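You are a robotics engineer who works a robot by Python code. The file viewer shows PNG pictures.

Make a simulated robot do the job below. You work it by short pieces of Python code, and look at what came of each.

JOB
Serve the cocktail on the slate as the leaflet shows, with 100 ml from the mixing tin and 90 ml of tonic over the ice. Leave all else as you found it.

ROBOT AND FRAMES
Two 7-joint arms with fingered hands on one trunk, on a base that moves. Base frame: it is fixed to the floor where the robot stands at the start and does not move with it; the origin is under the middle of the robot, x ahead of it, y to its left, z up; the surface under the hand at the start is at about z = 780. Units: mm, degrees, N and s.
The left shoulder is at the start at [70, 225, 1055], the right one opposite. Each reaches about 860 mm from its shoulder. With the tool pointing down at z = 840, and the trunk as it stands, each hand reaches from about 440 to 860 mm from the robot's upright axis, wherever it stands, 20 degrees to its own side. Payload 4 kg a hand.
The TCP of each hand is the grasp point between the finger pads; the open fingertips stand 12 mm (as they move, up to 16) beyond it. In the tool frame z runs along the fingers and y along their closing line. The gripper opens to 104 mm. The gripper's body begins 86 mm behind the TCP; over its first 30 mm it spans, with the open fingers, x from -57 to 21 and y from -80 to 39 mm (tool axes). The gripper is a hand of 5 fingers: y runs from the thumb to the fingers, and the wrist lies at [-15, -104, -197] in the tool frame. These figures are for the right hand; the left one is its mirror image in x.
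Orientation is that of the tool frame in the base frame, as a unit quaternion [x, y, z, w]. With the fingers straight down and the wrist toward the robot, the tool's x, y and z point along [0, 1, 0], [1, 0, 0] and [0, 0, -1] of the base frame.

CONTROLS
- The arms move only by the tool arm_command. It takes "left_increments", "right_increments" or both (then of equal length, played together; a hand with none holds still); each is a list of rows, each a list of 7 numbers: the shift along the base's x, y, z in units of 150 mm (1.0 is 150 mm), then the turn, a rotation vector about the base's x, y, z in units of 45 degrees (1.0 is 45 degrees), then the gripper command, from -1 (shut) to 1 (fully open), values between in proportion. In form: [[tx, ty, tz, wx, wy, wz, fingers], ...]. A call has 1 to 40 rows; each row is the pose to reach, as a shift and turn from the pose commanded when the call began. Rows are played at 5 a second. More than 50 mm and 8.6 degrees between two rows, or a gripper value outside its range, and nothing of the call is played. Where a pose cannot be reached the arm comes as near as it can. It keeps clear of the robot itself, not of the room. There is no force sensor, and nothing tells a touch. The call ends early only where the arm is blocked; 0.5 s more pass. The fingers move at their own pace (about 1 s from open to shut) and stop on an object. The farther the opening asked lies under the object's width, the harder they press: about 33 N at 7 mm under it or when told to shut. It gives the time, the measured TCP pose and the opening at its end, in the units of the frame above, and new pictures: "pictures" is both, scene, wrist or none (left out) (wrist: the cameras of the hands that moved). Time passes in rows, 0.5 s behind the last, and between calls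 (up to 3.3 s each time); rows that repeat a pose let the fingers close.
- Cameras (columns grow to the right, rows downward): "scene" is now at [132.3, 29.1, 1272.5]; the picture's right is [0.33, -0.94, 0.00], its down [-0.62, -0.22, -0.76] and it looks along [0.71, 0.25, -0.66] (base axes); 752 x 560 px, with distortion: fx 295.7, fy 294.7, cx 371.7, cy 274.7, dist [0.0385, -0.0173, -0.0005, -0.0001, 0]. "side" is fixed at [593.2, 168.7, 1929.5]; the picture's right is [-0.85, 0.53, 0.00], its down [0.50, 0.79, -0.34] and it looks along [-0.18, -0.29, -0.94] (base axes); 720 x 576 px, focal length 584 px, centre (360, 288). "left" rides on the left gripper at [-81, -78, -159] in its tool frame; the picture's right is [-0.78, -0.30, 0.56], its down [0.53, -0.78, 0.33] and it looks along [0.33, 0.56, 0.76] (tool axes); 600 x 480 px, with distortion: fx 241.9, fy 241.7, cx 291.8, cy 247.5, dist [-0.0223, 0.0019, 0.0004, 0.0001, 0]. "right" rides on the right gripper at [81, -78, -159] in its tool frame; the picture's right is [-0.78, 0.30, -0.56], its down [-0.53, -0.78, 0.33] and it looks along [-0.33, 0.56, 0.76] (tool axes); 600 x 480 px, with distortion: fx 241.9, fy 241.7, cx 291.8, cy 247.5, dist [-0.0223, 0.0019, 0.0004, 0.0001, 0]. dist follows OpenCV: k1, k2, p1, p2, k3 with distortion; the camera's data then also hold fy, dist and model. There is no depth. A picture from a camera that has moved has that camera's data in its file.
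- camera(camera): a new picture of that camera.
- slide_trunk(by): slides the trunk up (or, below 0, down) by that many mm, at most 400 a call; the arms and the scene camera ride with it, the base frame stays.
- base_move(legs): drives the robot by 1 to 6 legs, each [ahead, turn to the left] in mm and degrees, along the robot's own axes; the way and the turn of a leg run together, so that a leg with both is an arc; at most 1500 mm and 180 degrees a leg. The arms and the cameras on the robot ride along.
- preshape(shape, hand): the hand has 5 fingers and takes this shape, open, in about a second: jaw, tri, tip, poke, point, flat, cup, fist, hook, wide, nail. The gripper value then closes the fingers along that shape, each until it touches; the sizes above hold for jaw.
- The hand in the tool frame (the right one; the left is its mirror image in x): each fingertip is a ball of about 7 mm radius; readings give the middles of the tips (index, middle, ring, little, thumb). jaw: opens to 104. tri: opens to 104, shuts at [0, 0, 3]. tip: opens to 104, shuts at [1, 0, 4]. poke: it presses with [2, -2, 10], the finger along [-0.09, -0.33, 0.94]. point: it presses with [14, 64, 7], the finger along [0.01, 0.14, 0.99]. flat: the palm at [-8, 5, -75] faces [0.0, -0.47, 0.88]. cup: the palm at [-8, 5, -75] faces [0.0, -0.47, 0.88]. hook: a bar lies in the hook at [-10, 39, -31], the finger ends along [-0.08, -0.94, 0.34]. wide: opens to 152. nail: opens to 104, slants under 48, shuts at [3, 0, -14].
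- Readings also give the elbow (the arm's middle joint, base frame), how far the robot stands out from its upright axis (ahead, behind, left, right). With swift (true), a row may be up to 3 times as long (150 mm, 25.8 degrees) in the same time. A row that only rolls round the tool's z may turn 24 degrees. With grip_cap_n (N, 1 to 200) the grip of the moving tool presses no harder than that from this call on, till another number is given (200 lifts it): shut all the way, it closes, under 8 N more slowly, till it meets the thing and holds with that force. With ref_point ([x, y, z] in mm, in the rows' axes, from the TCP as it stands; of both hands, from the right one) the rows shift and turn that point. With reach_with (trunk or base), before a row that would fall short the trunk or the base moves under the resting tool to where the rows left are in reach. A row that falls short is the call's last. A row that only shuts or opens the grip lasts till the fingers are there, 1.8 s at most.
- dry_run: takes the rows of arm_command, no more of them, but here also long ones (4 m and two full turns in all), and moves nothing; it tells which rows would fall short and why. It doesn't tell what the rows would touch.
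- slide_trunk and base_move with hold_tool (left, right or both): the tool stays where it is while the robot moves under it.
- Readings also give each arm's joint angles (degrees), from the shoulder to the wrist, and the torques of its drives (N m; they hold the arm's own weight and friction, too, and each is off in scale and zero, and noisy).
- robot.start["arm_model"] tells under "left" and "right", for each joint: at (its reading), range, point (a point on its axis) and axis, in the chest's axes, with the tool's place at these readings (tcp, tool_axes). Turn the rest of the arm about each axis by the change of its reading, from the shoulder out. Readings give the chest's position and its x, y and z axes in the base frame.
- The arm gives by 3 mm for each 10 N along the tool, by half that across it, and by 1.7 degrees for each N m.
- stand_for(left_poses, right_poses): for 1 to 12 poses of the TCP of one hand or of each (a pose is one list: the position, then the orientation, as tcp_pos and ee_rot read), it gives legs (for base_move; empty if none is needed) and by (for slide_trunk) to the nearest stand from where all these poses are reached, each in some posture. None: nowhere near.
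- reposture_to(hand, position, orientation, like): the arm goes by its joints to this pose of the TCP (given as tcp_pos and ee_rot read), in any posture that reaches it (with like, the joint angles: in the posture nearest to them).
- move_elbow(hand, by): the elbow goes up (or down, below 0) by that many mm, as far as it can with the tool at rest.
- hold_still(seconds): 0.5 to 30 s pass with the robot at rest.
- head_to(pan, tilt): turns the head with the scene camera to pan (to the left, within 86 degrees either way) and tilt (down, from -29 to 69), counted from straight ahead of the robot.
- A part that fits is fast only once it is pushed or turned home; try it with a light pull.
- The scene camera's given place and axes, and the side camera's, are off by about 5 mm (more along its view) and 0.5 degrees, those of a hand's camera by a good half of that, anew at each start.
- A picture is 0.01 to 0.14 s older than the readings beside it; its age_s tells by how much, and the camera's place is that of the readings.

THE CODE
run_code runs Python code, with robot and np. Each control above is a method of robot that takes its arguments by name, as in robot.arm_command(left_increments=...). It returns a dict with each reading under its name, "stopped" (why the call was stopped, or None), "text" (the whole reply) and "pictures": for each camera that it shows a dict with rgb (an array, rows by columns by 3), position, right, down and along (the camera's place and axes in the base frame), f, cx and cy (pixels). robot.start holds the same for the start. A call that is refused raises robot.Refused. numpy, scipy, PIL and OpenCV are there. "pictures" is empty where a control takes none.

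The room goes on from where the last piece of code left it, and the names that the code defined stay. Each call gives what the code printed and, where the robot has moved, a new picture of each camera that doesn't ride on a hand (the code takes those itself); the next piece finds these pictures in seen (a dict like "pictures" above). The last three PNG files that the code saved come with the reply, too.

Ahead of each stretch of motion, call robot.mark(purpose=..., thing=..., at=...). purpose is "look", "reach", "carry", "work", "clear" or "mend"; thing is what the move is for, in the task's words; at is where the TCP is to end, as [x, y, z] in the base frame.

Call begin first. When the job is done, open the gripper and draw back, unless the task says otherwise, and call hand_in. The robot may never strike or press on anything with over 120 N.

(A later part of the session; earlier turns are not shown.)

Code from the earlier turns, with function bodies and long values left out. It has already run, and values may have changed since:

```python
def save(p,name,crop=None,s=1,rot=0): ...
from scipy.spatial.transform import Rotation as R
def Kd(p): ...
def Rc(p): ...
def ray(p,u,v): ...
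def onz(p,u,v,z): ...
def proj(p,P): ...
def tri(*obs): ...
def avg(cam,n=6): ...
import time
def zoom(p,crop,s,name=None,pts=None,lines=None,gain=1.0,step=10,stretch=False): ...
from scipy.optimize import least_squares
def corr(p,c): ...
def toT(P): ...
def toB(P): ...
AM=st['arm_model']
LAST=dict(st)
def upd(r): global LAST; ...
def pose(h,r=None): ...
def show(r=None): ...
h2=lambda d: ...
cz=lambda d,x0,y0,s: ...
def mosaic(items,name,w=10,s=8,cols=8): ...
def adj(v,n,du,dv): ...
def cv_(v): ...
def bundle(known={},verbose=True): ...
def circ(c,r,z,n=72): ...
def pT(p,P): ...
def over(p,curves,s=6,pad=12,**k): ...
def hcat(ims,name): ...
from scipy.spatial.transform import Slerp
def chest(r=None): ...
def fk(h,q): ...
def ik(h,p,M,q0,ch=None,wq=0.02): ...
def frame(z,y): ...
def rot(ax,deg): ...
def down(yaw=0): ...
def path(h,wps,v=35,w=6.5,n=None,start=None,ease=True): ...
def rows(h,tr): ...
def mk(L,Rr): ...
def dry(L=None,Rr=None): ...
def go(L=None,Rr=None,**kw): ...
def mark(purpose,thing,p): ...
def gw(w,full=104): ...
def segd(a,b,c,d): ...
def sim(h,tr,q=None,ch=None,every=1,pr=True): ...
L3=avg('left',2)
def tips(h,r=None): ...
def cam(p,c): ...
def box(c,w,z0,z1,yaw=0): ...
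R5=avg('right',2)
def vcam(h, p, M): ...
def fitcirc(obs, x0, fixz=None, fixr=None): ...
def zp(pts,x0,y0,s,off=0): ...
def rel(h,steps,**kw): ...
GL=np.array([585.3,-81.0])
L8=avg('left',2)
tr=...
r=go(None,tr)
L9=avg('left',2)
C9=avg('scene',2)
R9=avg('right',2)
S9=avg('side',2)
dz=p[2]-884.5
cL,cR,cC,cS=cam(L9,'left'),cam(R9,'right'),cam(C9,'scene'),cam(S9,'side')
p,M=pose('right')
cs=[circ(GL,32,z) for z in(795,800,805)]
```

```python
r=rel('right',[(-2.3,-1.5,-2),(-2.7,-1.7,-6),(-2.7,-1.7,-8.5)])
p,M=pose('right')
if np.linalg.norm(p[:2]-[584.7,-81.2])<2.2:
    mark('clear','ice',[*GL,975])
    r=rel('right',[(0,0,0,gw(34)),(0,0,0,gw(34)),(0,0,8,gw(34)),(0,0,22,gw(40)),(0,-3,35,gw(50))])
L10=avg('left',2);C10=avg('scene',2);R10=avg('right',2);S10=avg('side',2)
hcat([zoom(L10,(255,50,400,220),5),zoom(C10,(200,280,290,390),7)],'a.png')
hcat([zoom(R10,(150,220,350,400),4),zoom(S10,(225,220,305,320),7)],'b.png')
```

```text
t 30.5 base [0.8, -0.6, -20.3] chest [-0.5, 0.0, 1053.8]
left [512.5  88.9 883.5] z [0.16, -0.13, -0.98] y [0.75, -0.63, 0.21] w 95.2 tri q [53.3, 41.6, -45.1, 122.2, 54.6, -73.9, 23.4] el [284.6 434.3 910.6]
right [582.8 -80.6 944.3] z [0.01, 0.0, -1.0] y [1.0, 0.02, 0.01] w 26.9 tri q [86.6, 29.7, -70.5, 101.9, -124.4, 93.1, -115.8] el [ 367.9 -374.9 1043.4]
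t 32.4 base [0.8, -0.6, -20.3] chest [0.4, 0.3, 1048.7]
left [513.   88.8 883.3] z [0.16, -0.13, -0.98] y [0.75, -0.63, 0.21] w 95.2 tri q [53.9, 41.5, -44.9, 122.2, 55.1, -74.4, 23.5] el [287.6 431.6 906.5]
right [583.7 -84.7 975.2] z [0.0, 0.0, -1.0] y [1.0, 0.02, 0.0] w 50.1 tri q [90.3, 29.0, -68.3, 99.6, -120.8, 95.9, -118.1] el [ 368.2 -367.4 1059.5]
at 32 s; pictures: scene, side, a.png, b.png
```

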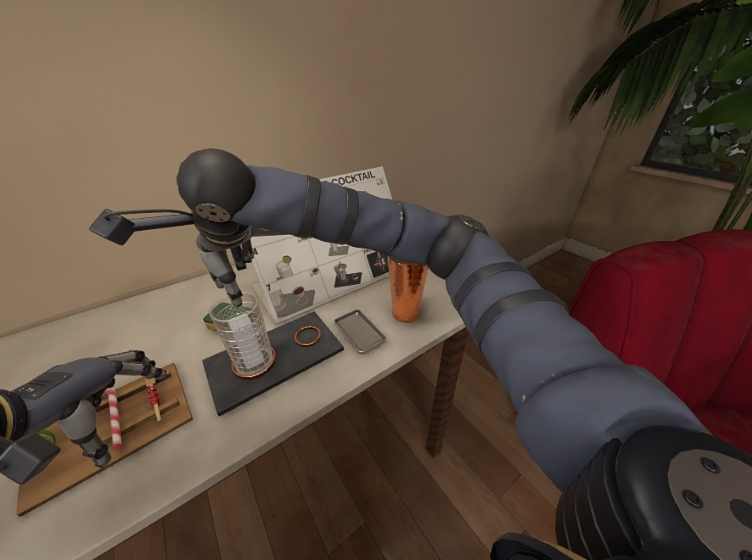

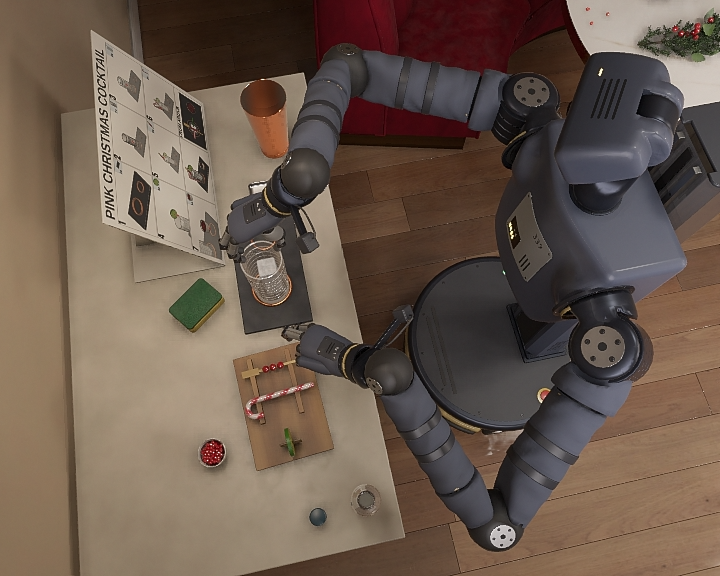

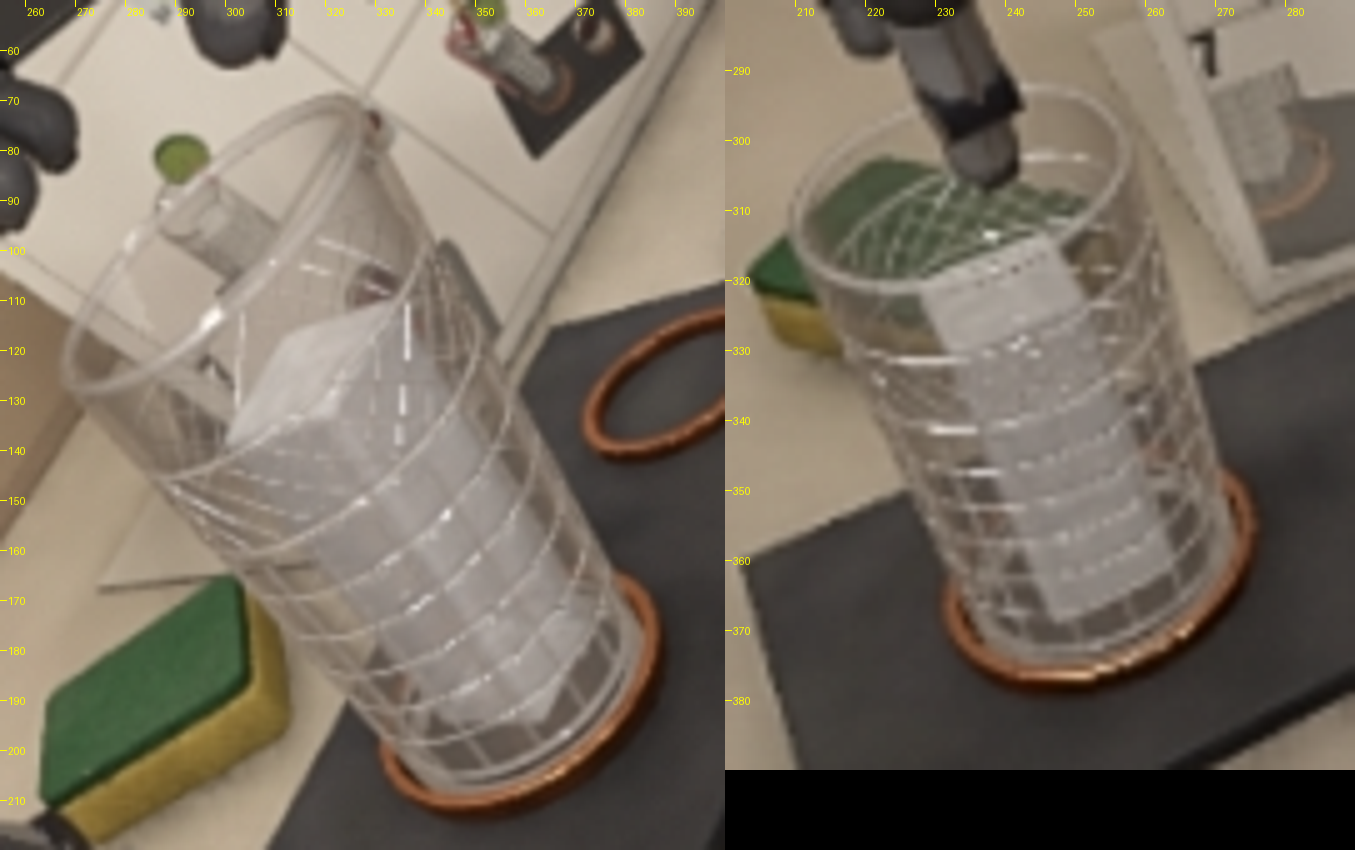

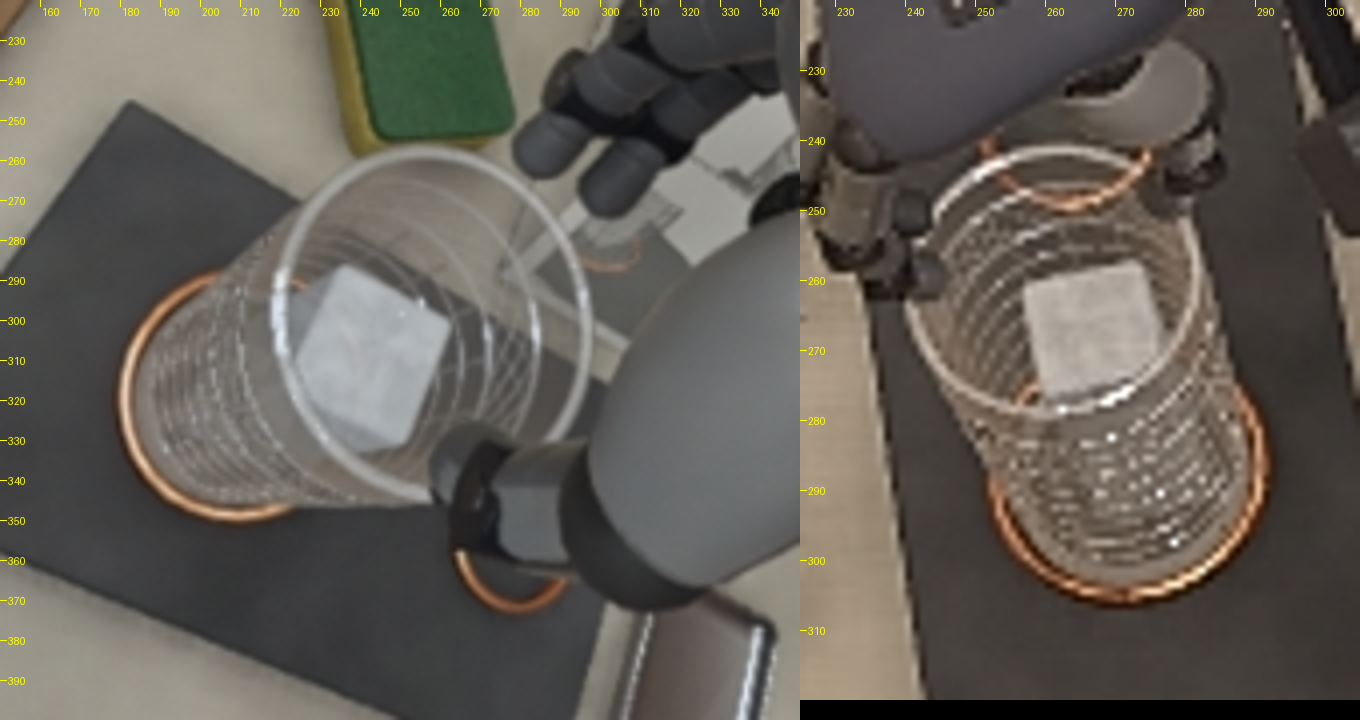

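```python
cL,cR,cC,cS=cam(L10,'left'),cam(R10,'right'),cam(C10,'scene'),cam(S10,'side')
zl=lambda x,y:(cL,255+x/5,50+y/5);zc=lambda x,y:(cC,200+(x-725)/7,280+y/7);zr=lambda x,y:(cR,150+x/4,220+y/4);zs=lambda x,y:(cS,225+(x-800)/7,220+y/7)
for n,obs in dict(FL=[zl(226,441),zc(919,283),zr(342,263)],FR=[zl(287,335),zc(1047,237),zr(452,322),zs(1022,282)],NR=[zl(392,298),zc(1084,296),zr(406,447),zs(1143,261)],NL=[zl(334,412),zc(950,349),zr(293,375)],NLb=[zl(540,722),zc(1057,620)],NRb=[zl(598,625),zc(1175,567)]).items():
    X,e=tri(*obs);print(n,toT(X),e)
def side(h,psi):
    z=rot('z',psi)@[1,0,0];y=rot('z',psi)@([0,-1,0] if h=='right' else [0,1,0]);return frame(z,y)
TIN=np.array([528,-426.5]);TZ=779
def pourpose(lip,beta,theta,M0,lip_rel):
    """M0: upright tool frame; lip_rel: lip minus TCP when upright"""
    d=rot('z',beta)@[1,0,0];Q=rot(np.cross([0,0,1],d),theta);return np.array(lip)-Q@lip_rel,Q@M0
for psi in(15,30):
    Mg=side('right',psi);pg=np.array([*TIN,866.]);ap=Mg[:,2]
    Mmid=Slerp([0,1],R.from_matrix([down(1),Mg]))(0.45).as_matrix()
    tr=path('right',[([500,-260,1010],Mmid,1),(pg-ap*115+[0,0,25],Mg,1),(pg-ap*70,Mg,1),(pg,Mg,1)])
    print('psi',psi);q=sim('right',tr,every=3)
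    lr=np.array([0,46,950-866.]);wp=[(pg+[0,10,40],Mg,1)]+[(*pourpose([585,-105,z],90,th,Mg,lr),1) for th,z in((20,1000),(45,975),(65,962),(85,958))]
    t2=path('right',wp,start=tr[-1][:2]);sim('right',t2,q=q,every=3)
    dry(None,tr+t2[::2]+[t2[-1]])
```

```text
00.8 -433.8  866. ] q [ 150.  145. -145.  127. -157.   29.  -68.] e 61.1 el [ -47. -424.  812.] wr [ 249. -446.  902.] {}
21 [ 521.2 -428.3  866. ] q [ 154.  145. -145.  126. -149.   31.  -76.] e 73.5 el [ -30. -423.  804.] wr [ 261. -453.  909.] {}
22 [ 528.  -426.5  866. ] q [ 155.  145. -145.  125. -147.   32.  -79.] e 77.8 el [ -24. -423.  802.] wr [ 265. -456.  911.] {}
0 [ 528.  -425.6  872.9] q [ 156.  145. -145.  126. -148.   33.  -78.] e 75.8 el [ -22. -423.  801.] wr [ 265. -453.  916.] {}
1 [ 528.  -421.8  893.3] q [ 158.  145. -145.  128. -150.   35.  -76.] e 70.4 el [ -15. -423.  799.] wr [ 267. -445.  928.] {}
2 [ 530.6 -397.4  913.6] q [ 159.  145. -145.  131. -151.   39.  -77.] e 77.1 el [  -8. -423.  796.] wr [ 264. -430.  946.] {}
3 [ 537.6 -364.   919.5] q [ 160.  145. -145.  134. -148.   41.  -81.] e 95.6 el [  -6. -423.  796.] wr [ 260. -418.  957.] {}
4 [ 545.5 -330.4  923.2] q [ 160.  145. -145.  137. -146.   43.  -85.] e 116.0 el [  -4. -423.  795.] wr [ 255. -408.  966.] {}
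5 [ 553.8 -296.8  926. ] q [ 160.  145. -145.  139. -143.   44.  -88.] e 137.6 el [  -3. -423.  795.] wr [ 250. -399.  974.] {}
6 [ 562.3 -263.3  928.2] q [ 161.  145. -145.  141. -141.   46.  -91.] e 160.2 el [  -1. -423.  794.] wr [ 245. -390.  980.] {}
7 [ 571.  -229.7  930.4] q [ 162.  145. -145.  142. -137.   46.  -96.] e 183.7 el [   2. -423.  793.] wr [ 245. -387.  985.] {}
8 [ 579.8 -196.3  932.9] q [ 114.   19. -145.  124. -162.  112.   39.] e 21.5 el [ 366. -323. 1159.] wr [ 365. -126.  919.] {}
9 [ 585.  -177.2  937.7] q [ 114.   16. -145.  122. -162.  113.   35.] e 18.1 el [ 370. -306. 1162.] wr [ 369. -114.  918.] {}
10 [ 585.  -181.5  940.5] q [ 115.   17. -145.  123. -162.  113.   28.] e 24.9 el [ 367. -308. 1168.] wr [ 370. -115.  924.] {}
11 [ 585.  -188.5  943. ] q [ 116.   17. -145.  123. -162.  113.   22.] e 33.1 el [ 364. -311. 1173.] wr [ 371. -118.  930.] {}
12 [ 585.  -194.9  945.9] q [ 117.   18. -145.  124. -162.  113.   15.] e 41.2 el [ 361. -314. 1178.] wr [ 371. -120.  936.] {}
13 [ 585.  -197.7  950. ] q [ 118.   18. -145.  124. -162.  113.    9.] e 47.7 el [ 358. -314. 1184.] wr [ 371. -120.  942.] {}
14 [ 585.  -199.3  955.8] q [ 120.   17. -145.  125. -162.  113.    2.] e 53.4 el [ 355. -313. 1192.] wr [ 370. -119.  949.] {}
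15 [ 585.  -200.3  962.9] q [ 121.   17. -145.  125. -162.  113.   -4.] e 58.6 el [ 351. -311. 1199.] wr [ 368. -118.  957.] {}
16 [ 585.  -200.5  970.5] q [ 123.   17. -145.  126. -162.  113.  -11.] e 63.2 el [ 348. -309. 1207.] wr [ 366. -117.  964.] {}
17 [ 585. -199.  979.] q [ 124.   16. -145.  127. -162.  113.  -17.] e 67.0 el [ 343. -305. 1217.] wr [ 364. -115.  972.] {}
18 [ 585.  -195.9  988.4] q [ 127.   16. -145.  128. -162.  111.  -24.] e 69.7 el [ 336. -304. 1229.] wr [ 362. -114.  984.] {}
19 [ 585.  -193.6  994.4] q [ 129.   16. -145.  128. -162.  109.  -28.] e 70.9 el [ 331. -303. 1236.] wr [ 361. -114.  992.] {}
20 [ 585.  -192.7  996.5] q [ 129.   16. -145.  128. -162.  109.  -29.] e 71.3 el [ 329. -303. 1239.] wr [ 360. -114.  994.] {}
right hand would fall short: row 11, 12, 13, 14, 15, 17, 18, 19, 20, 21, 22, 23, 24, 25, 26, 27, 28, 29, 30, 31, 32, 33, 34, 35 (row 11: joint 4 at its end (1 is at the shoulder); short by 10.0 mm and 2.0 degrees; another posture of the arm reaches the last pose; with reach_with the robot looks for a place from which the rows are in reach)
right fingertips at the last pose, as now bent (base frame): [[494.0, -382.0, 1026.0], [488.0, -399.0, 1026.0], [419.0, -389.0, 1003.0], [407.0, -396.0, 1002.0], [475.0, -379.0, 965.0]]
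psi 30
0 [581.1 -89.6 977.8] q [  90.   30.  -68.  101. -121.   96. -117.] e 0.0 el [ 365. -375. 1056.] wr [ 474. -109. 1173.] {}
3 [ 547.9 -152.6 1000.6] q [  85.   48.  -59.  118. -121.   90. -105.] e 0.0 el [ 306. -457. 1037.] wr [ 412. -198. 1172.] {}
6 [ 513.7 -226.4 1009.5] q [  74.   71.  -51.  132. -121.   73.  -92.] e 0.0 el [ 190. -532. 1028.] wr [ 346. -290. 1144.] {}
9 [ 482.8 -308.  1002.9] q [  68.  100.  -60.  138. -131.   39.  -71.] e 0.0 el [  36. -553. 1073.] wr [ 288. -373. 1092.] {}
12 [ 452.6 -402.5  966. ] q [  92.  117. -100.  134. -159.   15.  -47.] e 0.1 el [ -60. -528. 1041.] wr [ 240. -454. 1011.] {}
15 [ 431.1 -474.7  913. ] q [ 122.  132. -131.  124. -162.    4.  -51.] e 0.0 el [-101. -479.  925.] wr [ 209. -499.  915.] {}
18 [ 472.9 -458.3  866. ] q [ 147.  145. -145.  119. -125.   13.  -99.] e 13.0 el [ -58. -424.  818.] wr [ 244. -478.  865.] {}
19 [ 503.5 -440.6  866. ] q [ 154.  145. -145.  119. -121.   22. -104.] e 34.5 el [ -31. -423.  805.] wr [ 264. -480.  883.] {}
20 [ 521.9 -430.   866. ] q [ 158.  145. -145.  118. -119.   27. -107.] e 48.6 el [ -15. -423.  799.] wr [ 275. -482.  894.] {}
21 [ 528.  -426.5  866. ] q [ 159.  145. -145.  118. -119.   29. -107.] e 53.5 el [ -10. -423.  797.] wr [ 278. -483.  897.] {}
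0 [ 528.  -425.6  872.9] q [ 159.  145. -145.  119. -120.   29. -106.] e 51.2 el [  -8. -423.  796.] wr [ 279. -481.  901.] {}
1 [ 528.  -421.8  893.3] q [ 161.  145. -145.  121. -125.   31. -101.] e 45.2 el [  -2. -423.  795.] wr [ 281. -472.  915.] {}
2 [ 530.6 -397.4  913.6] q [ 162.  145. -145.  125. -129.   35.  -98.] e 50.8 el [   5. -423.  793.] wr [ 279. -455.  935.] {}
3 [ 537.6 -364.   919.5] q [ 163.  145. -145.  129. -129.   38.  -99.] e 69.3 el [   8. -423.  792.] wr [ 275. -441.  950.] {}
4 [ 545.5 -330.4  923.2] q [ 163.  145. -145.  132. -129.   42. -100.] e 90.2 el [  10. -423.  791.] wr [ 270. -428.  961.] {}
5 [ 553.8 -296.8  926. ] q [ 164.  145. -145.  135. -128.   44. -101.] e 112.5 el [  12. -423.  791.] wr [ 265. -417.  971.] {}
6 [ 562.3 -263.3  928.2] q [ 164.  145. -145.  137. -127.   46. -103.] e 135.9 el [  13. -423.  791.] wr [ 259. -407.  979.] {}
7 [ 571.  -229.7  930.4] q [ 164.  145. -145.  140. -126.   48. -104.] e 160.1 el [  14. -423.  791.] wr [ 254. -397.  986.] {}
8 [ 579.8 -196.3  932.9] q [ 164.  145. -145.  142. -126.   49. -106.] e 185.0 el [  14. -423.  790.] wr [ 248. -388.  992.] {}
9 [ 585.  -177.2  937.7] q [ 165.  145. -145.  142. -124.   49. -113.] e 198.5 el [  19. -423.  790.] wr [ 248. -387.  996.] {}
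10 [ 585.  -181.5  940.5] q [ 123.   22. -145.  128. -162.   97.   22.] e 48.8 el [ 339. -340. 1203.] wr [ 362. -137.  969.] {}
11 [ 585.  -188.5  943. ] q [ 124.   24. -145.  129. -162.   97.   15.] e 52.1 el [ 333. -347. 1207.] wr [ 363. -141.  976.] {}
12 [ 585.  -194.9  945.9] q [ 125.   25. -145.  129. -162.   96.    7.] e 55.0 el [ 327. -353. 1212.] wr [ 364. -146.  984.] {}
13 [ 585.  -197.7  950. ] q [ 127.   26. -145.  130. -162.   95.   -0.] e 56.2 el [ 322. -357. 1217.] wr [ 364. -148.  991.] {}
14 [ 585.  -199.3  955.8] q [ 129.   26. -145.  130. -162.   93.   -8.] e 56.6 el [ 316. -361. 1223.] wr [ 364. -150. 1000.] {}
15 [ 585.  -200.3  962.9] q [ 130.   27. -145.  130. -162.   92.  -15.] e 56.3 el [ 309. -364. 1230.] wr [ 364. -153. 1010.] {}
16 [ 585.  -200.5  970.5] q [ 132.   28. -145.  131. -162.   90.  -22.] e 55.5 el [ 301. -367. 1237.] wr [ 364. -155. 1020.] {}
17 [ 585. -199.  979.] q [ 134.   28. -145.  131. -162.   88.  -29.] e 53.8 el [ 295. -369. 1244.] wr [ 364. -156. 1029.] {}
18 [ 585.  -195.9  988.4] q [ 136.   28. -145.  131. -162.   86.  -36.] e 51.1 el [ 288. -369. 1251.] wr [ 364. -156. 1039.] {}
19 [ 585.  -193.6  994.4] q [ 137.   28. -145.  131. -162.   85.  -40.] e 49.2 el [ 284. -369. 1256.] wr [ 364. -155. 1045.] {}
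20 [ 585.  -192.7  996.5] q [ 138.   28. -145.  131. -162.   85.  -41.] e 48.5 el [ 282. -369. 1257.] wr [ 364. -155. 1047.] {}
right hand would fall short: row 26, 27, 28, 29, 30, 31, 32, 33, 34 (row 26: the arm would meet the robot's body; short by 7.0 mm and 0.0 degrees; another posture of the arm reaches the last pose; with reach_with the robot looks for a place from which the rows are in reach)
right fingertips at the last pose, as now bent (base frame): [[500.0, -384.0, 1022.0], [495.0, -401.0, 1022.0], [422.0, -391.0, 1017.0], [411.0, -399.0, 1018.0], [467.0, -377.0, 967.0]]
at 32 s; pictures: scene, side
```

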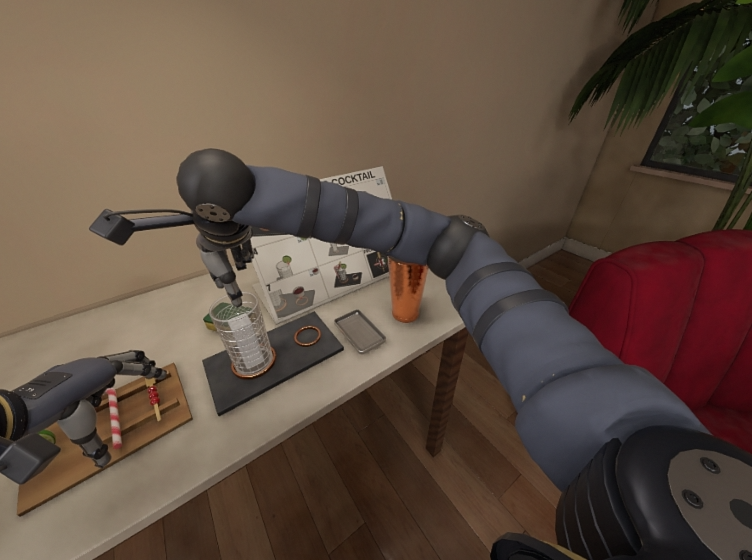

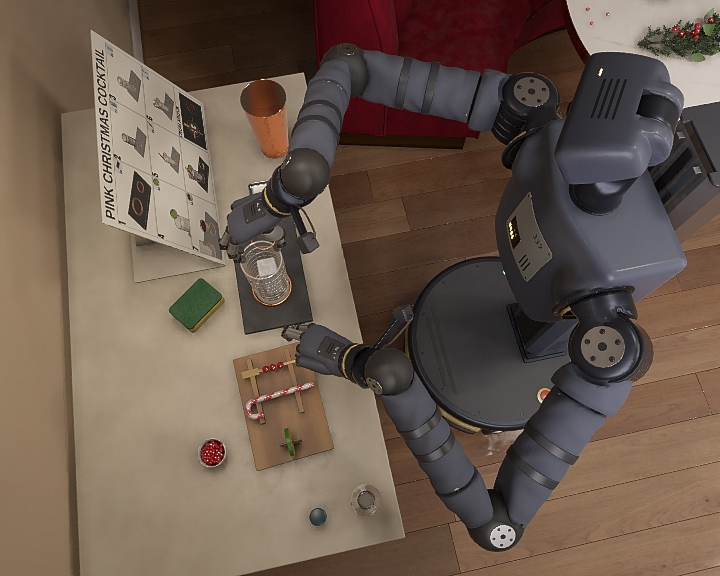

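```python
def ike(h,p,M,q0,swivel,ch=None,lim=True):
    """IK with the elbow at a swivel angle: 0 = straight down, 90 = out to the side"""
    c,C=ch or chest();pl=C.T@(np.array(p)-c);Ml=C.T@M;rg=np.array(AM[h]['range']);sg=1 if h=='left' else -1
    def f(q):
        a,B,pts=fk(h,q);return np.r_[a-pl,200*R.from_matrix(B@Ml.T).as_rotvec(),(swiv(pts,sg)-swivel)*0.5,1e-3*(q-q0)]
    s=least_squares(f,np.array(q0,float))
    q=s.x;mg=np.minimum(q-rg[:,0],rg[:,1]-q)
    return q,np.linalg.norm(s.fun[:7]),fk(h,q)[2]@C.T+c,mg.min()
def swiv(pts,sg):
    u=pts[5]-pts[1];u/=np.linalg.norm(u);e=pts[3]-pts[1];d=np.array([0,0,-1.]);d-=u*(d@u);d/=np.linalg.norm(d);o=np.cross(u,d)*sg
    return np.degrees(np.arctan2(e@o,e@d))
print('now',swiv(fk('right',LAST['right_joint angles'])[2],-1),swiv(fk('left',LAST['left_joint angles'])[2],1))
for n,obs in dict(FL=[zl(226,441),zc(919,283),zr(342,263)],FR=[zl(287,335),zc(1047,237),zr(452,322),zs(1022,282)],NR=[zl(392,298),zc(1084,296),zr(406,447),zs(1143,261)],NL=[zl(334,412),zc(950,349),zr(293,375)],NLb=[zl(540,722),zc(1057,620)],NRb=[zl(598,625),zc(1175,567)]).items():
    X,e=tri(*obs);print(n,toT(X),e)
for psi in(20,37,55):
  Mg=side('right',psi);pg=np.array([*TIN,866.]);lr=np.array([0,46,84.])
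  for sw in(20,45,70):
    print('psi',psi,'sw',sw)
    q=np.array([10,30,0,100,0,30,0.])
    for nm,(p,M) in [('pre',(pg-Mg[:,2]*90,Mg)),('grasp',(pg,Mg))]+[(th,pourpose([585,-105,z],90,th,Mg,lr)) for th,z in((20,1000),(65,962),(85,958))]:
        q,e,pts,mg=ike('right',p,M,q,sw);print('  ',nm,q.round(0),round(e,1),'el',pts[3].round(0),'wr',pts[5].round(0),round(mg))
```

```text
now 75.1190423291318 57.903817149904484
FL [595.7 -63.  908. ] [0.1 0.8 0.7]
FR [596.3 -95.1 908. ] [0.8 0.8 0.3 1. ]
NR [563.8 -95.2 909.7] [1.3 1.1 0.8 0.8]
NL [565.9 -64.5 907.8] [1.6 1.2 0.6]
NLb [566.1 -63.9 805.6] [0.2 0.2]
NRb [564.3 -95.6 805.5] [0.8 0.8]
psi 20 sw 20
   pre [ -18.    5.   43.  127.  230.   30. -119.] 0.0 el [ -17. -267.  733.] wr [ 222. -427.  851.] -66
   grasp [-10.  14.  26. 120. 196.  26. -88.] 0.0 el [  33. -311.  732.] wr [ 307. -396.  851.] -32
   20 [ 12.  15. -24. 125. 133.  57. -61.] 0.0 el [ 153. -301.  738.] wr [ 364. -153.  912.] 19
   65 [  11.   17.  -15.  128.  144.   41. -111.] 0.0 el [ 149. -314.  740.] wr [ 364. -201.  934.] 16
   85 [  15.   17.  -14.  130.  156.   41. -140.] 0.0 el [ 171. -314.  747.] wr [ 364. -205.  965.] 8
psi 20 sw 45
   pre [-32.  22.  33. 127. 192.  17. -68.] 0.0 el [ -73. -360.  783.] wr [ 222. -427.  851.] -28
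   grasp [-18.  33.  16. 120. 161.  27. -37.] 0.0 el [   4. -410.  783.] wr [ 307. -396.  851.] 3
   20 [ 25.  33. -43. 125. 136.  74. -43.] 0.0 el [ 202. -392.  796.] wr [ 364. -153.  912.] 19
   65 [ 20.  37. -31. 128. 138.  56. -88.] 0.0 el [ 180. -413.  801.] wr [ 364. -201.  934.] 16
   85 [  24.   37.  -30.  130.  146.   53. -113.] 0.0 el [ 196. -415.  810.] wr [ 364. -205.  965.] 14
psi 20 sw 70
   pre [-44.  41.  28. 127. 138.  24.  -1.] 0.0 el [ -87. -448.  863.] wr [ 222. -427.  851.] 17
   grasp [-23.  54.   6. 120. 141.  38.   0.] 0.0 el [  12. -493.  864.] wr [ 307. -396.  851.] 23
   20 [ 48.  45. -70. 125. 144.  88. -26.] 0.0 el [ 258. -444.  887.] wr [ 364. -153.  912.] 19
   65 [ 42.  52. -59. 128. 139.  72. -68.] 0.0 el [ 222. -475.  895.] wr [ 364. -201.  934.] 16
   85 [ 46.  53. -57. 130. 144.  66. -91.] 0.0 el [ 229. -479.  908.] wr [ 364. -205.  965.] 14
psi 37 sw 20
   pre [-11.  14.  51. 113.  83. -47.  36.] 0.0 el [  24. -320.  736.] wr [ 236. -516.  851.] 31
   grasp [ -6.  16.  35. 112.  68. -36.  47.] 0.0 el [  51. -329.  736.] wr [ 308. -462.  851.] 32
   20 [ 10.  17. -12. 128. -12. -49.  97.] 0.0 el [ 145. -318.  740.] wr [ 365. -215.  935.] 16
   65 [ 18.  18.  -9. 132.  -3. -59.  46.] 0.0 el [ 188. -323.  756.] wr [ 365. -229.  994.] 12
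   85 [ 26.  17. -12. 132.  -4. -67.  27.] 0.0 el [ 227. -314.  772.] wr [ 365. -211. 1030.] 12
psi 37 sw 45
   pre [-26.  28.  41. 113.  96. -26.  36.] 0.0 el [ -42. -392.  787.] wr [ 236. -516.  851.] 31
   grasp [-17.  34.  25. 112.  62. -16.  68.] 0.0 el [   7. -416.  787.] wr [ 308. -462.  851.] 32
   20 [ 18.  38. -28. 128. -20. -55. 125.] 0.0 el [ 172. -418.  801.] wr [ 365. -215.  935.] 16
   65 [ 25.  39. -24. 132.  -8. -61.  73.] 0.0 el [ 199. -427.  821.] wr [ 365. -229.  994.] 12
   85 [ 34.  37. -28. 132.  -5. -69.  52.] 0.0 el [ 236. -418.  838.] wr [ 365. -211. 1030.] 12
psi 37 sw 70
   pre [-42.  44.  36. 113. 150.  -7.  -6.] 0.0 el [ -70. -462.  867.] wr [ 236. -516.  851.] 14
   grasp [-27.  53.  16. 112. 139.   8.   5.] 0.0 el [  -1. -491.  867.] wr [ 308. -462.  851.] 25
   20 [ 39.  54. -56. 128. 157.  64. -30.] 0.0 el [ 210. -482.  896.] wr [ 365. -215.  935.] 7
   65 [ 45.  57. -51. 132. 169.  65. -81.] 0.0 el [ 217. -493.  922.] wr [ 365. -229.  994.] -5
   85 [  55.   54.  -54.  132.  175.   71. -103.] 0.0 el [ 246. -483.  941.] wr [ 365. -211. 1030.] -11
psi 55 sw 20
   pre [ -2.  26.  50.  92. -81.  65. 203.] 0.0 el [  74. -385.  760.] wr [ 278. -602.  851.] -31
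   grasp [ -0.  23.  38.  99. -88.  54. 208.] 0.0 el [  86. -364.  749.] wr [ 329. -528.  851.] -36
   20 [  13.   20.   -1.  125. -152.   51.  251.] 0.0 el [ 162. -335.  751.] wr [ 386. -278.  958.] -79
   65 [  30.   20.   -5.  128. -161.   80.  219.] 0.0 el [ 243. -338.  791.] wr [ 386. -257. 1054.] -47
   85 [  40.   16.  -11.  127. -171.   92.  204.] 0.0 el [ 289. -314.  818.] wr [ 386. -216. 1096.] -32
psi 55 sw 45
   pre [-16.  39.  40.  92. -59.  48. 195.] 0.0 el [  15. -442.  806.] wr [ 278. -602.  851.] -23
   grasp [-12.  38.  27.  99. -68.  35. 203.] 0.0 el [  37. -437.  798.] wr [ 329. -528.  851.] -31
   20 [  17.   41.  -16.  125. -161.   42.  279.] 0.0 el [ 162. -436.  812.] wr [ 386. -278.  958.] -107
   65 [  36.   42.  -20.  128. -157.   72.  241.] 0.0 el [ 231. -439.  855.] wr [ 386. -257. 1054.] -69
   85 [  48.   37.  -27.  127. -161.   86.  226.] 0.0 el [ 282. -415.  882.] wr [ 386. -216. 1096.] -54
psi 55 sw 70
   pre [-31.  53.  32.  92. -27.  35. 175.] 0.0 el [ -13. -495.  877.] wr [ 278. -602.  851.] -3
   grasp [-22.  56.  18.  99. -27.  20. 174.] 0.0 el [  21. -500.  873.] wr [ 329. -528.  851.] -2
   20 [ 33.  60. -41. 125.   2. -38. 135.] 0.0 el [ 179. -503.  908.] wr [ 386. -278.  958.] 19
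   65 [ 55.  60. -47. 128.  24. -62.  84.] 0.0 el [ 223. -503.  957.] wr [ 386. -257. 1054.] 16
   85 [ 68.  54. -55. 127.  25. -78.  67.] 0.0 el [ 269. -480.  982.] wr [ 386. -216. 1096.] 17
at 32 s; pictures: none, as the robot has not moved
```

```python
def ikfast(h,p,M,q0,swivel,ch):
    c,C=ch;pl=C.T@(np.array(p)-c);Ml=C.T@M;sg=1 if h=='left' else -1;q=np.array(q0,float);m=AM[h]
    A=np.array(m['axis']);A=A/np.linalg.norm(A,axis=1)[:,None];P0=np.array(m['point']);at=np.array(m['at']);tcp=np.array(m['tcp']);TA=np.array(m['tool_axes']).T
    for it in range(25):
        Rs=R.from_rotvec(A*np.radians(q-at)[:,None]).as_matrix();Rm=np.eye(3);t=np.zeros(3);pts=np.zeros((7,3));ax=np.zeros((7,3))
        for i in range(7):
            pts[i]=Rm@P0[i]+t;ax[i]=Rm@A[i];t=t+Rm@(P0[i]-Rs[i]@P0[i]);Rm=Rm@Rs[i]
        a=Rm@tcp+t;B=Rm@TA
        u=pts[5]-pts[1];u/=np.linalg.norm(u);e=pts[3]-pts[1];e-=u*(e@u);re=np.linalg.norm(e);tv=np.cross(u,e/re)*sg
        err=np.r_[pl-a,200*R.from_matrix(Ml@B.T).as_rotvec(),np.radians(swivel-swiv(pts,sg))*re*0.5]
        if np.linalg.norm(err)<0.3: break
        J=np.zeros((7,7));J[:3]=np.cross(ax,a-pts).T;J[3:6]=200*ax.T;J[6,:3]=0.5*np.cross(ax[:3],pts[3]-pts[:3])@tv
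        dq=np.degrees(np.linalg.solve(J.T@J+25*np.eye(7),J.T@err));q+=dq*min(1,20/np.abs(dq).max())
    rg=np.array(m['range'])
    return q,np.linalg.norm(err),pts@C.T+c,np.minimum(q-rg[:,0],rg[:,1]-q)
ch=chest();res=[]
import itertools
t0=time.time()
for psp,gam,pit,sw in itertools.product((20,35,50,65,80),(40,53,70,90),(0,15),(30,50,70)):
    beta=psp+gam
    if beta>135: continue
    M0=rot(rot('z',psp)@[0,1,0],pit)@side('right',psp);d=rot('z',beta)@[1,0,0];lr=d*46+[0,0,84]
    q=np.array([25,40,-25,125,-140,50,-100.]);mm=99;qs=[]
    for th,z in((20,1000),(55,966),(85,958)):
        p,M=pourpose(np.r_[GL-d[:2]*22,z],beta,th,M0,lr);q,e,pts,mg=ikfast('right',p,M,q,sw,ch);mm=min(mm,mg[[0,1,2,4,5,6]].min() if e<2 else -99);qs.append(q.round(0))
    res.append((mm,psp,gam,pit,sw,qs))
res.sort(key=lambda x:-x[0])
for x in res[:14]: print(round(x[0]),x[1:5],*x[5])
print(time.time()-t0)
```

```text
21 (80, 40, 0, 70) [  47.   55.  -48.   98.  -71.   15. -151.] [  56.   57.  -50.  100.  -99.   24. -151.] [  66.   57.  -53.  108. -122.   35. -151.]
17 (80, 40, 15, 70) [  53.   56.  -50.  103. -108.   27. -119.] [  60.   57.  -52.  107. -130.   37. -128.] [  67.   54.  -55.  114. -147.   48. -138.]
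17 (80, 53, 15, 70) [  54.   54.  -52.   99. -106.   21. -123.] [  57.   54.  -53.  101. -126.   19. -136.] [  60.   55.  -53.  107. -147.   21. -142.]
16 (65, 40, 0, 50) [  23.   45.  -20.  114. -139.   29.  -98.] [  32.   47.  -20.  116. -140.   44. -124.] [  46.   45.  -27.  120. -148.   61. -142.]
16 (80, 40, 15, 50) [  39.   44.  -25.  103. -112.   42. -128.] [  44.   45.  -27.  107. -130.   49. -144.] [  50.   42.  -31.  114. -146.   58. -156.]
15 (65, 53, 0, 50) [  26.   43.  -24.  109. -139.   21. -100.] [  31.   45.  -22.  108. -132.   26. -137.] [  39.   46.  -24.  113. -137.   34. -157.]
14 (65, 40, 0, 30) [  19.   29.   -5.  114. -131.   41. -119.] [  28.   31.   -6.  116. -139.   56. -142.] [  39.   29.  -12.  120. -150.   71. -158.]
7 (80, 40, 0, 50) [  33.   44.  -24.   98.  -90.   30. -144.] [  41.   45.  -25.  100. -106.   39. -158.] [  50.   45.  -28.  108. -123.   49. -165.]
5 (65, 70, 15, 50) [  34.   41.  -29.  108. -151.   32.  -95.] [  34.   41.  -29.  104. -159.   17. -121.] [  36.   41.  -29.  105. -150.    8. -156.]
5 (65, 53, 15, 30) [  26.   28.  -10.  113. -143.   51. -117.] [  29.   28.  -11.  115. -151.   50. -144.] [  33.   27.  -14.  119. -159.   52. -166.]
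3 (65, 40, 15, 70) [  46.   59.  -46.  117. -149.   39.  -76.] [  56.   58.  -50.  120. -154.   54. -103.] [  67.   51.  -56.  123. -161.   70. -124.]
2 (65, 40, 0, 70) [  37.   59.  -42.  114. -162.   20.  -61.] [  47.   61.  -44.  116. -148.   34. -102.] [  63.   58.  -51.  120. -149.   52. -124.]
1 (80, 53, 15, 50) [  40.   42.  -28.   99. -110.   36. -133.] [  42.   43.  -28.  101. -120.   32. -156.] [  44.   43.  -29.  107. -132.   32. -171.]
-1 (65, 40, 15, 50) [  31.   45.  -23.  117. -143.   48.  -98.] [  40.   44.  -27.  120. -153.   62. -121.] [  50.   39.  -34.  123. -165.   76. -142.]
0.45926761627197266
at 32 s; pictures: none, as the robot has not moved
```

```python
res=[]
for psp,gam,pit in itertools.product((45,60,75,90),(0,15,30),(0,)):
    beta=psp+gam;out=[]
    for sw in (35,50,65,80):
        M0=side('right',psp);d=rot('z',beta)@[1,0,0];lr=d*46+[0,0,84]
        q=np.array([25,40,-25,125,-140,50,-100.]);mm=99;qs=[]
        for th,z in((25,1000),(55,966),(85,958)):
            p,M=pourpose(np.r_[GL-d[:2]*22,z],beta,th,M0,lr);q,e,pts,mg=ikfast('right',p,M,q,sw,ch);mm=min(mm,mg.min() if e<2 else -99);qs.append(q.round(0))
        out.append(round(mm))
        if sw==65: keep=qs
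    print(psp,gam,out,*keep)
for psi in(37,45,55):
    for sw in(35,50,65,80):
        Mg=side('right',psi);pg=np.array([*TIN,866.]);q=np.array([-15,35,25,110,-110,20,-110.]);o=[]
        for p in(pg-Mg[:,2]*80,pg,pg+[0,60,50]):
            q,e,pts,mg=ikfast('right',p,Mg,q,sw,ch);o.append(q.round(0))
        print(psi,sw,*o)
```

```text
45 0 [-33, -28, -20, -9] [  41.   54.  -45.  143. -169.   80.  -43.] [  67.   46.  -50.  135. -139.  109.  -60.] [  83.   28.  -55.  113. -128.  135.  -78.]
45 15 [-18, -16, -10, -11] [  36.   56.  -42.  139. -174.   71.  -48.] [  59.   50.  -48.  136. -152.   99.  -73.] [  78.   33.  -54.  122. -146.  125.  -97.]
45 30 [-16, -13, -16, -19] [  33.   56.  -40.  134. -180.   61.  -50.] [  49.   54.  -44.  135. -164.   81.  -81.] [  69.   42.  -53.  129. -159.  105. -108.]
60 0 [-22, -15, -6, 5] [  31.   60.  -29.  134. -149.   53.  -63.] [  62.   55.  -44.  130. -130.   88.  -80.] [  83.   36.  -54.  113. -126.  121.  -95.]
60 15 [-5, 1, 9, 3] [  29.   60.  -29.  129. -152.   45.  -68.] [  54.   57.  -40.  129. -140.   75.  -90.] [  77.   42.  -52.  120. -139.  106. -109.]
60 30 [3, 10, 6, -7] [  30.   58.  -32.  123. -158.   36.  -69.] [  45.   58.  -37.  125. -149.   57.  -97.] [  66.   50.  -49.  125. -149.   82. -119.]
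75 0 [-10, -2, 8, 19] [  33.   61.  -28.  119. -116.   39.  -97.] [  61.   58.  -42.  118. -117.   73. -102.] [  83.   41.  -54.  109. -123.  107. -112.]
75 15 [10, 17, 26, 28] [  35.   59.  -31.  114. -115.   32. -105.] [  55.   59.  -40.  116. -122.   59. -113.] [  76.   47.  -51.  115. -131.   89. -124.]
75 30 [16, 26, 28, 28] [  38.   57.  -35.  108. -111.   24. -115.] [  49.   58.  -39.  111. -123.   41. -125.] [  66.   53.  -47.  116. -135.   62. -135.]
90 0 [1, 10, 20, 30] [  45.   58.  -37.  102.  -80.   41. -136.] [  66.   56.  -46.  104. -101.   66. -128.] [  83.   43.  -55.  102. -117.   95. -130.]
90 15 [15, 23, 24, 14] [  48.   55.  -41.   96.  -73.   37. -148.] [  62.   56.  -46.  100.  -99.   53. -142.] [  77.   49.  -52.  105. -119.   74. -142.]
90 30 [-1, 6, 9, -6] [  51.   52.  -44.   90.  -63.   33. -163.] [  59.   54.  -46.   94.  -88.   39. -163.] [  69.   52.  -50.  103. -113.   50. -160.]
37 35 [ -20.   23.   43.  113.  -92.   33. -142.] [ -13.   27.   28.  112. -113.   24. -123.] [ -12.   29.   23.  125. -144.   29.  -90.]
37 50 [ -28.   32.   38.  113.  -83.   20. -143.] [ -19.   38.   23.  112. -124.   12. -104.] [ -18.   41.   18.  125. -163.   23.  -62.]
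37 65 [ -37.   42.   35.  113.  -57.    8. -161.] [ -25.   49.   18.  112.  -14.   -6. -205.] [ -23.   53.   14.  125.  -11.  -22. -205.]
37 80 [ -47.   52.   33.  113. -123.   -8.  -88.] [ -31.   61.   14.  112.  -61.  -15. -149.] [ -29.   66.   12.  125.  -33.  -27. -175.]
45 35 [ -16.   27.   44.  105.  -80.   42. -152.] [ -11.   29.   30.  107.  -92.   31. -141.] [ -11.   30.   26.  120. -118.   31. -112.]
45 50 [ -25.   36.   39.  105.  -66.   30. -158.] [ -18.   39.   25.  107.  -83.   19. -143.] [ -17.   41.   21.  120. -127.   19.  -96.]
45 65 [ -34.   45.   35.  105.  -41.   20. -175.] [ -24.   50.   20.  107.  -54.    7. -163.] [ -23.   53.   18.  120. -160.   11.  -54.]
45 80 [ -44.   55.   33.  105.    3.   16. -212.] [ -30.   61.   15.  107.   60.    8. -269.] [ -30.   65.   16.  120.  142.   14. -348.]
55 35 [ -10.   33.   42.   93.  -70.   53. -160.] [  -7.   32.   31.   99.  -77.   42. -154.] [  -8.   32.   28.  113.  -94.   38. -132.]
55 50 [ -19.   42.   37.   93.  -55.   43. -167.] [ -14.   42.   25.   99.  -63.   31. -160.] [ -14.   43.   23.  113.  -87.   25. -132.]
55 65 [ -27.   50.   32.   93.  -35.   35. -179.] [ -20.   52.   19.   99.  -39.   22. -177.] [ -21.   55.   19.  113.  -72.   12. -139.]
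55 80 [ -37.   59.   29.   93.   -9.   31. -198.] [ -26.   63.   14.   99.    1.   18. -209.] [ -29.   66.   17.  113.   21.    5. -225.]
at 32 s; pictures: none, as the robot has not moved
```

```python
def handsph(h,w=104,shape='jaw'):
    o=w/2+7;S=[([0,-o,2],8),([0,-(o*0.8+13),-20],10),([0,-(o*.4+28),-50],14),([0,-55,-95],25)]
    for x,dz in((6,0),(-11,0),(-28,-3),(-43,-20)):
        if shape!='jaw' and x<-20: S+=[([x,20,-48],12)];continue
        S+=[([x,o,3+dz],8),([x,o+6,-12+dz],9),([x,o*.6+22,-36+dz*.7],10),([x,30,-75],13)]
    S+=[([-15,-5,-105],38),([-15,-45,-130],45),([-15,-72,-153],45),([-15,-104,-197],55),([81,-78,-159],28),([40,-80,-160],14)]
    P=np.array([s[0] for s in S],float);r_=np.array([s[1] for s in S],float)
    if h=='left': P[:,0]*=-1
    return P,r_
def dcone(P,c,z0,z1,r0,r1):
    rr=np.linalg.norm(P[:,:2]-c,axis=1);t=np.clip((P[:,2]-z0)/(z1-z0),0,1);dr=rr-(r0+(r1-r0)*t);dz=np.maximum(P[:,2]-z1,z0-P[:,2])
    return np.where(dz>0,np.hypot(np.maximum(dr,0),dz),dr)
def dleaf(P):
    o=np.array([675.5,-155,782]);u=np.array([149.5,0,262.5]);L_=np.linalg.norm(u);u/=L_;Q=P-o
    s=np.clip(Q@u,0,L_);l=np.clip(Q[:,1],-419,0);return np.linalg.norm(Q-np.outer(s,u)-np.outer(l,[0,1,0]),axis=1)
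def dbox(P,lo,hi): return np.linalg.norm(np.maximum(0,np.maximum(np.array(lo)-P,P-np.array(hi))),axis=1)
BOT=np.array([482,361.])
OB={'tin':lambda P:dcone(P,TIN,779,950,31,46),'glass':lambda P:dcone(P,GL,789,941,35.5,39),'bottle':lambda P:np.minimum(dcone(P,BOT,779,900,29,29),dcone(P,BOT,900,958,29,13)),
    'leaf':dleaf,'table':lambda P:dbox(P,[425,-625,700],[1008,437,780]),'slate':lambda P:dbox(P,[516,-246,700],[655,4,800]),'board':lambda P:dbox(P,[520,41,700],[686,270,787]),
    'lime':lambda P:dbox(P,[575,205,787],[620,264,853]),'tray':lambda P:dbox(P,[480,-332,700],[602,-268,792])}
def check(h,tr,q=None,sw=None,skip=(),extra=None,every=3,thr=45,shape='jaw',ch=None):
    ch=ch or chest();q=np.array(LAST[h+'_joint angles'] if q is None else q,float);sg=1 if h=='left' else -1
    sw0=swiv(fk(h,q)[2],sg);worst={}
    for i,(p,M,g) in enumerate(tr):
        s_=sw0 if sw is None else sw0+(sw-sw0)*min(1,(i+1)/10)
        q,e,pts,mg=ikfast(h,p,M,q,s_,ch)
        P,r_=handsph(h,(g+1)*52,shape);P=P@M.T+p
        t=np.linspace(0,1,7)[:,None];P=np.vstack([P,pts[3]+(pts[5]-pts[3])*t]);r_=np.r_[r_,np.full(7,52)]
        if extra is not None: P=np.vstack([P,extra[0]@M.T+p]);r_=np.r_[r_,extra[1]]
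        cl={k:int((f(P)-r_).min()) for k,f in OB.items() if k not in skip}
        for k,v in cl.items(): worst[k]=min(worst.get(k,(999,0)),(v,i))
        if every and (i%every==0 or i==len(tr)-1): print(i,p.round(0),'q',q.round(0),'mg',round(mg.min()),'e',round(e),'el',pts[3].round(0),{k:v for k,v in cl.items() if v<thr})
    print('worst',{k:v for k,v in worst.items() if v[0]<60});return q
def pitched(h,psi,pit): return rot(rot('z',psi)@[0,1,0],pit)@side(h,psi)
def mix(A,B,t): return Slerp([0,1],R.from_matrix([A,B]))(t).as_matrix()
PSG,PIT=48,10
Mg=pitched('right',PSG,PIT);ap=rot('z',PSG)@[1,0,0];pg=np.array([*TIN,868.])+ap*2
tr=path('right',[([515,-270,1015],mix(down(1),Mg,.3),gw(90)),([450,-440,985],mix(down(1),Mg,.75),1),(pg-ap*85+[0,0,20],Mg,1)],v=38)
t2=path('right',[(pg-ap*45+[0,0,4],Mg,1),(pg,Mg,1)],start=tr[-1][:2],v=22);t2=[(p,M,1) for p,M,g in t2]
q=check('right',tr+t2,sw=50,every=2)
def tinpose(lip,beta,th,psp,pit=PIT,hg=82):
    d=rot('z',beta)@[1,0,0];M0=pitched('right',psp,pit);return pourpose(lip,beta,th,M0,d*46+[0,0,hg]-rot('z',psp)@[2,0,0])
BETA,PSP=97,75;d=rot('z',BETA)@[1,0,0]
wp=[(pg+[0,5,35],Mg,0)]+[(*tinpose(np.r_[GL-d[:2]*rr,z],BETA,th,PSP),0) for th,z,rr in((15,1000,110),(40,975,35),(60,962,22),(85,956,22))]
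t3=path('right',wp,start=t2[-1][:2]);check('right',t3,q=q,sw=60,skip=('tin',))
dry(None,tr+t2[::2]+[t2[-1]]+t3[::2]+[t3[-1]])
```

```text
0 [581. -92. 978.] q [  88.   30.  -65.  101. -122.   97. -118.] mg 18 e 0 el [ 366. -373. 1048.] {'glass': 25}
2 [ 561. -148.  995.] q [  84.   41.  -57.  110. -119.   96. -117.] mg 19 e 0 el [ 330. -428. 1032.] {}
4 [ 534. -219. 1011.] q [  75.   56.  -44.  118. -114.   91. -117.] mg 24 e 0 el [ 265. -489. 1011.] {}
6 [ 507. -289. 1015.] q [  50.   68.  -16.  122. -108.   82. -119.] mg 22 e 0 el [ 181. -528.  980.] {}
8 [ 479. -353. 1009.] q [   5.   68.   29.  124. -102.   73. -122.] mg 20 e 0 el [  97. -535.  937.] {'tin': 40}
10 [ 456. -409.  997.] q [ -19.   60.   52.  122.  -95.   64. -128.] mg 22 e 0 el [  32. -518.  902.] {'tin': 24}
12 [ 451. -451.  977.] q [ -26.   53.   56.  117.  -89.   54. -132.] mg 27 e 0 el [  -3. -497.  876.] {'tin': 20}
14 [ 464. -480.  917.] q [ -26.   44.   48.  110.  -84.   43. -140.] mg 32 e 0 el [ -16. -465.  838.] {'tin': 37}
16 [ 472. -488.  888.] q [ -24.   41.   44.  106.  -80.   39. -144.] mg 28 e 0 el [ -15. -453.  826.] {}
18 [ 482. -478.  881.] q [ -23.   41.   41.  107.  -82.   37. -144.] mg 28 e 0 el [ -10. -452.  822.] {'tin': 39}
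20 [ 506. -451.  871.] q [ -20.   41.   34.  108.  -89.   33. -139.] mg 33 e 0 el [   4. -452.  817.] {'tin': 18, 'table': 43}
22 [ 527. -428.  868.] q [ -17.   42.   28.  109.  -96.   29. -132.] mg 35 e 0 el [  19. -454.  816.] {'tin': 11, 'table': 40}
23 [ 529. -425.  868.] q [ -16.   43.   27.  109.  -97.   29. -131.] mg 35 e 0 el [  21. -454.  816.] {'tin': 12, 'table': 40}
worst {'tin': (11, 22), 'glass': (25, 0), 'table': (40, 22)}
0 [ 529. -425.  875.] q [ -17.   44.   27.  109.  -98.   29. -129.] mg 35 e 0 el [  21. -459.  821.] {}
3 [ 551. -376.  919.] q [  -8.   52.   20.  110.  -97.   33. -126.] mg 34 e 0 el [  62. -491.  853.] {}
6 [ 599. -283.  929.] q [  18.   57.   -7.  106.  -98.   35. -126.] mg 38 e 0 el [ 146. -499.  880.] {}
9 [ 604. -219.  936.] q [  36.   57.  -25.  110. -113.   43. -119.] mg 34 e 0 el [ 195. -497.  910.] {}
12 [ 600. -199.  946.] q [  49.   55.  -34.  115. -128.   59. -118.] mg 29 e 0 el [ 232. -487.  929.] {}
15 [ 600. -193.  967.] q [  61.   49.  -41.  117. -136.   75. -124.] mg 27 e 0 el [ 273. -467.  951.] {}
18 [ 599. -188.  991.] q [  68.   43.  -46.  117. -143.   89. -133.] mg 21 e 0 el [ 309. -439.  969.] {}
19 [ 599. -188.  993.] q [  69.   42.  -46.  117. -144.   90. -134.] mg 20 e 0 el [ 312. -436.  970.] {}
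worst {'table': (47, 0)}
right hand would fall short: row 21, 22, 23, 24, 25, 26, 27, 28, 29, 30, 31, 32, 33 (row 21: joint 1, 2, 3 at its end (1 is at the shoulder); short by 9.0 mm and 0.0 degrees; another posture of the arm reaches the last pose; with reach_with the robot looks for a place from which the rows are in reach)
right fingertips at the last pose, as now bent (base frame): [[527.0, -384.0, 1000.0], [523.0, -401.0, 1002.0], [463.0, -397.0, 1044.0], [455.0, -405.0, 1052.0], [466.0, -377.0, 979.0]]
at 32 s; pictures: scene, side
```

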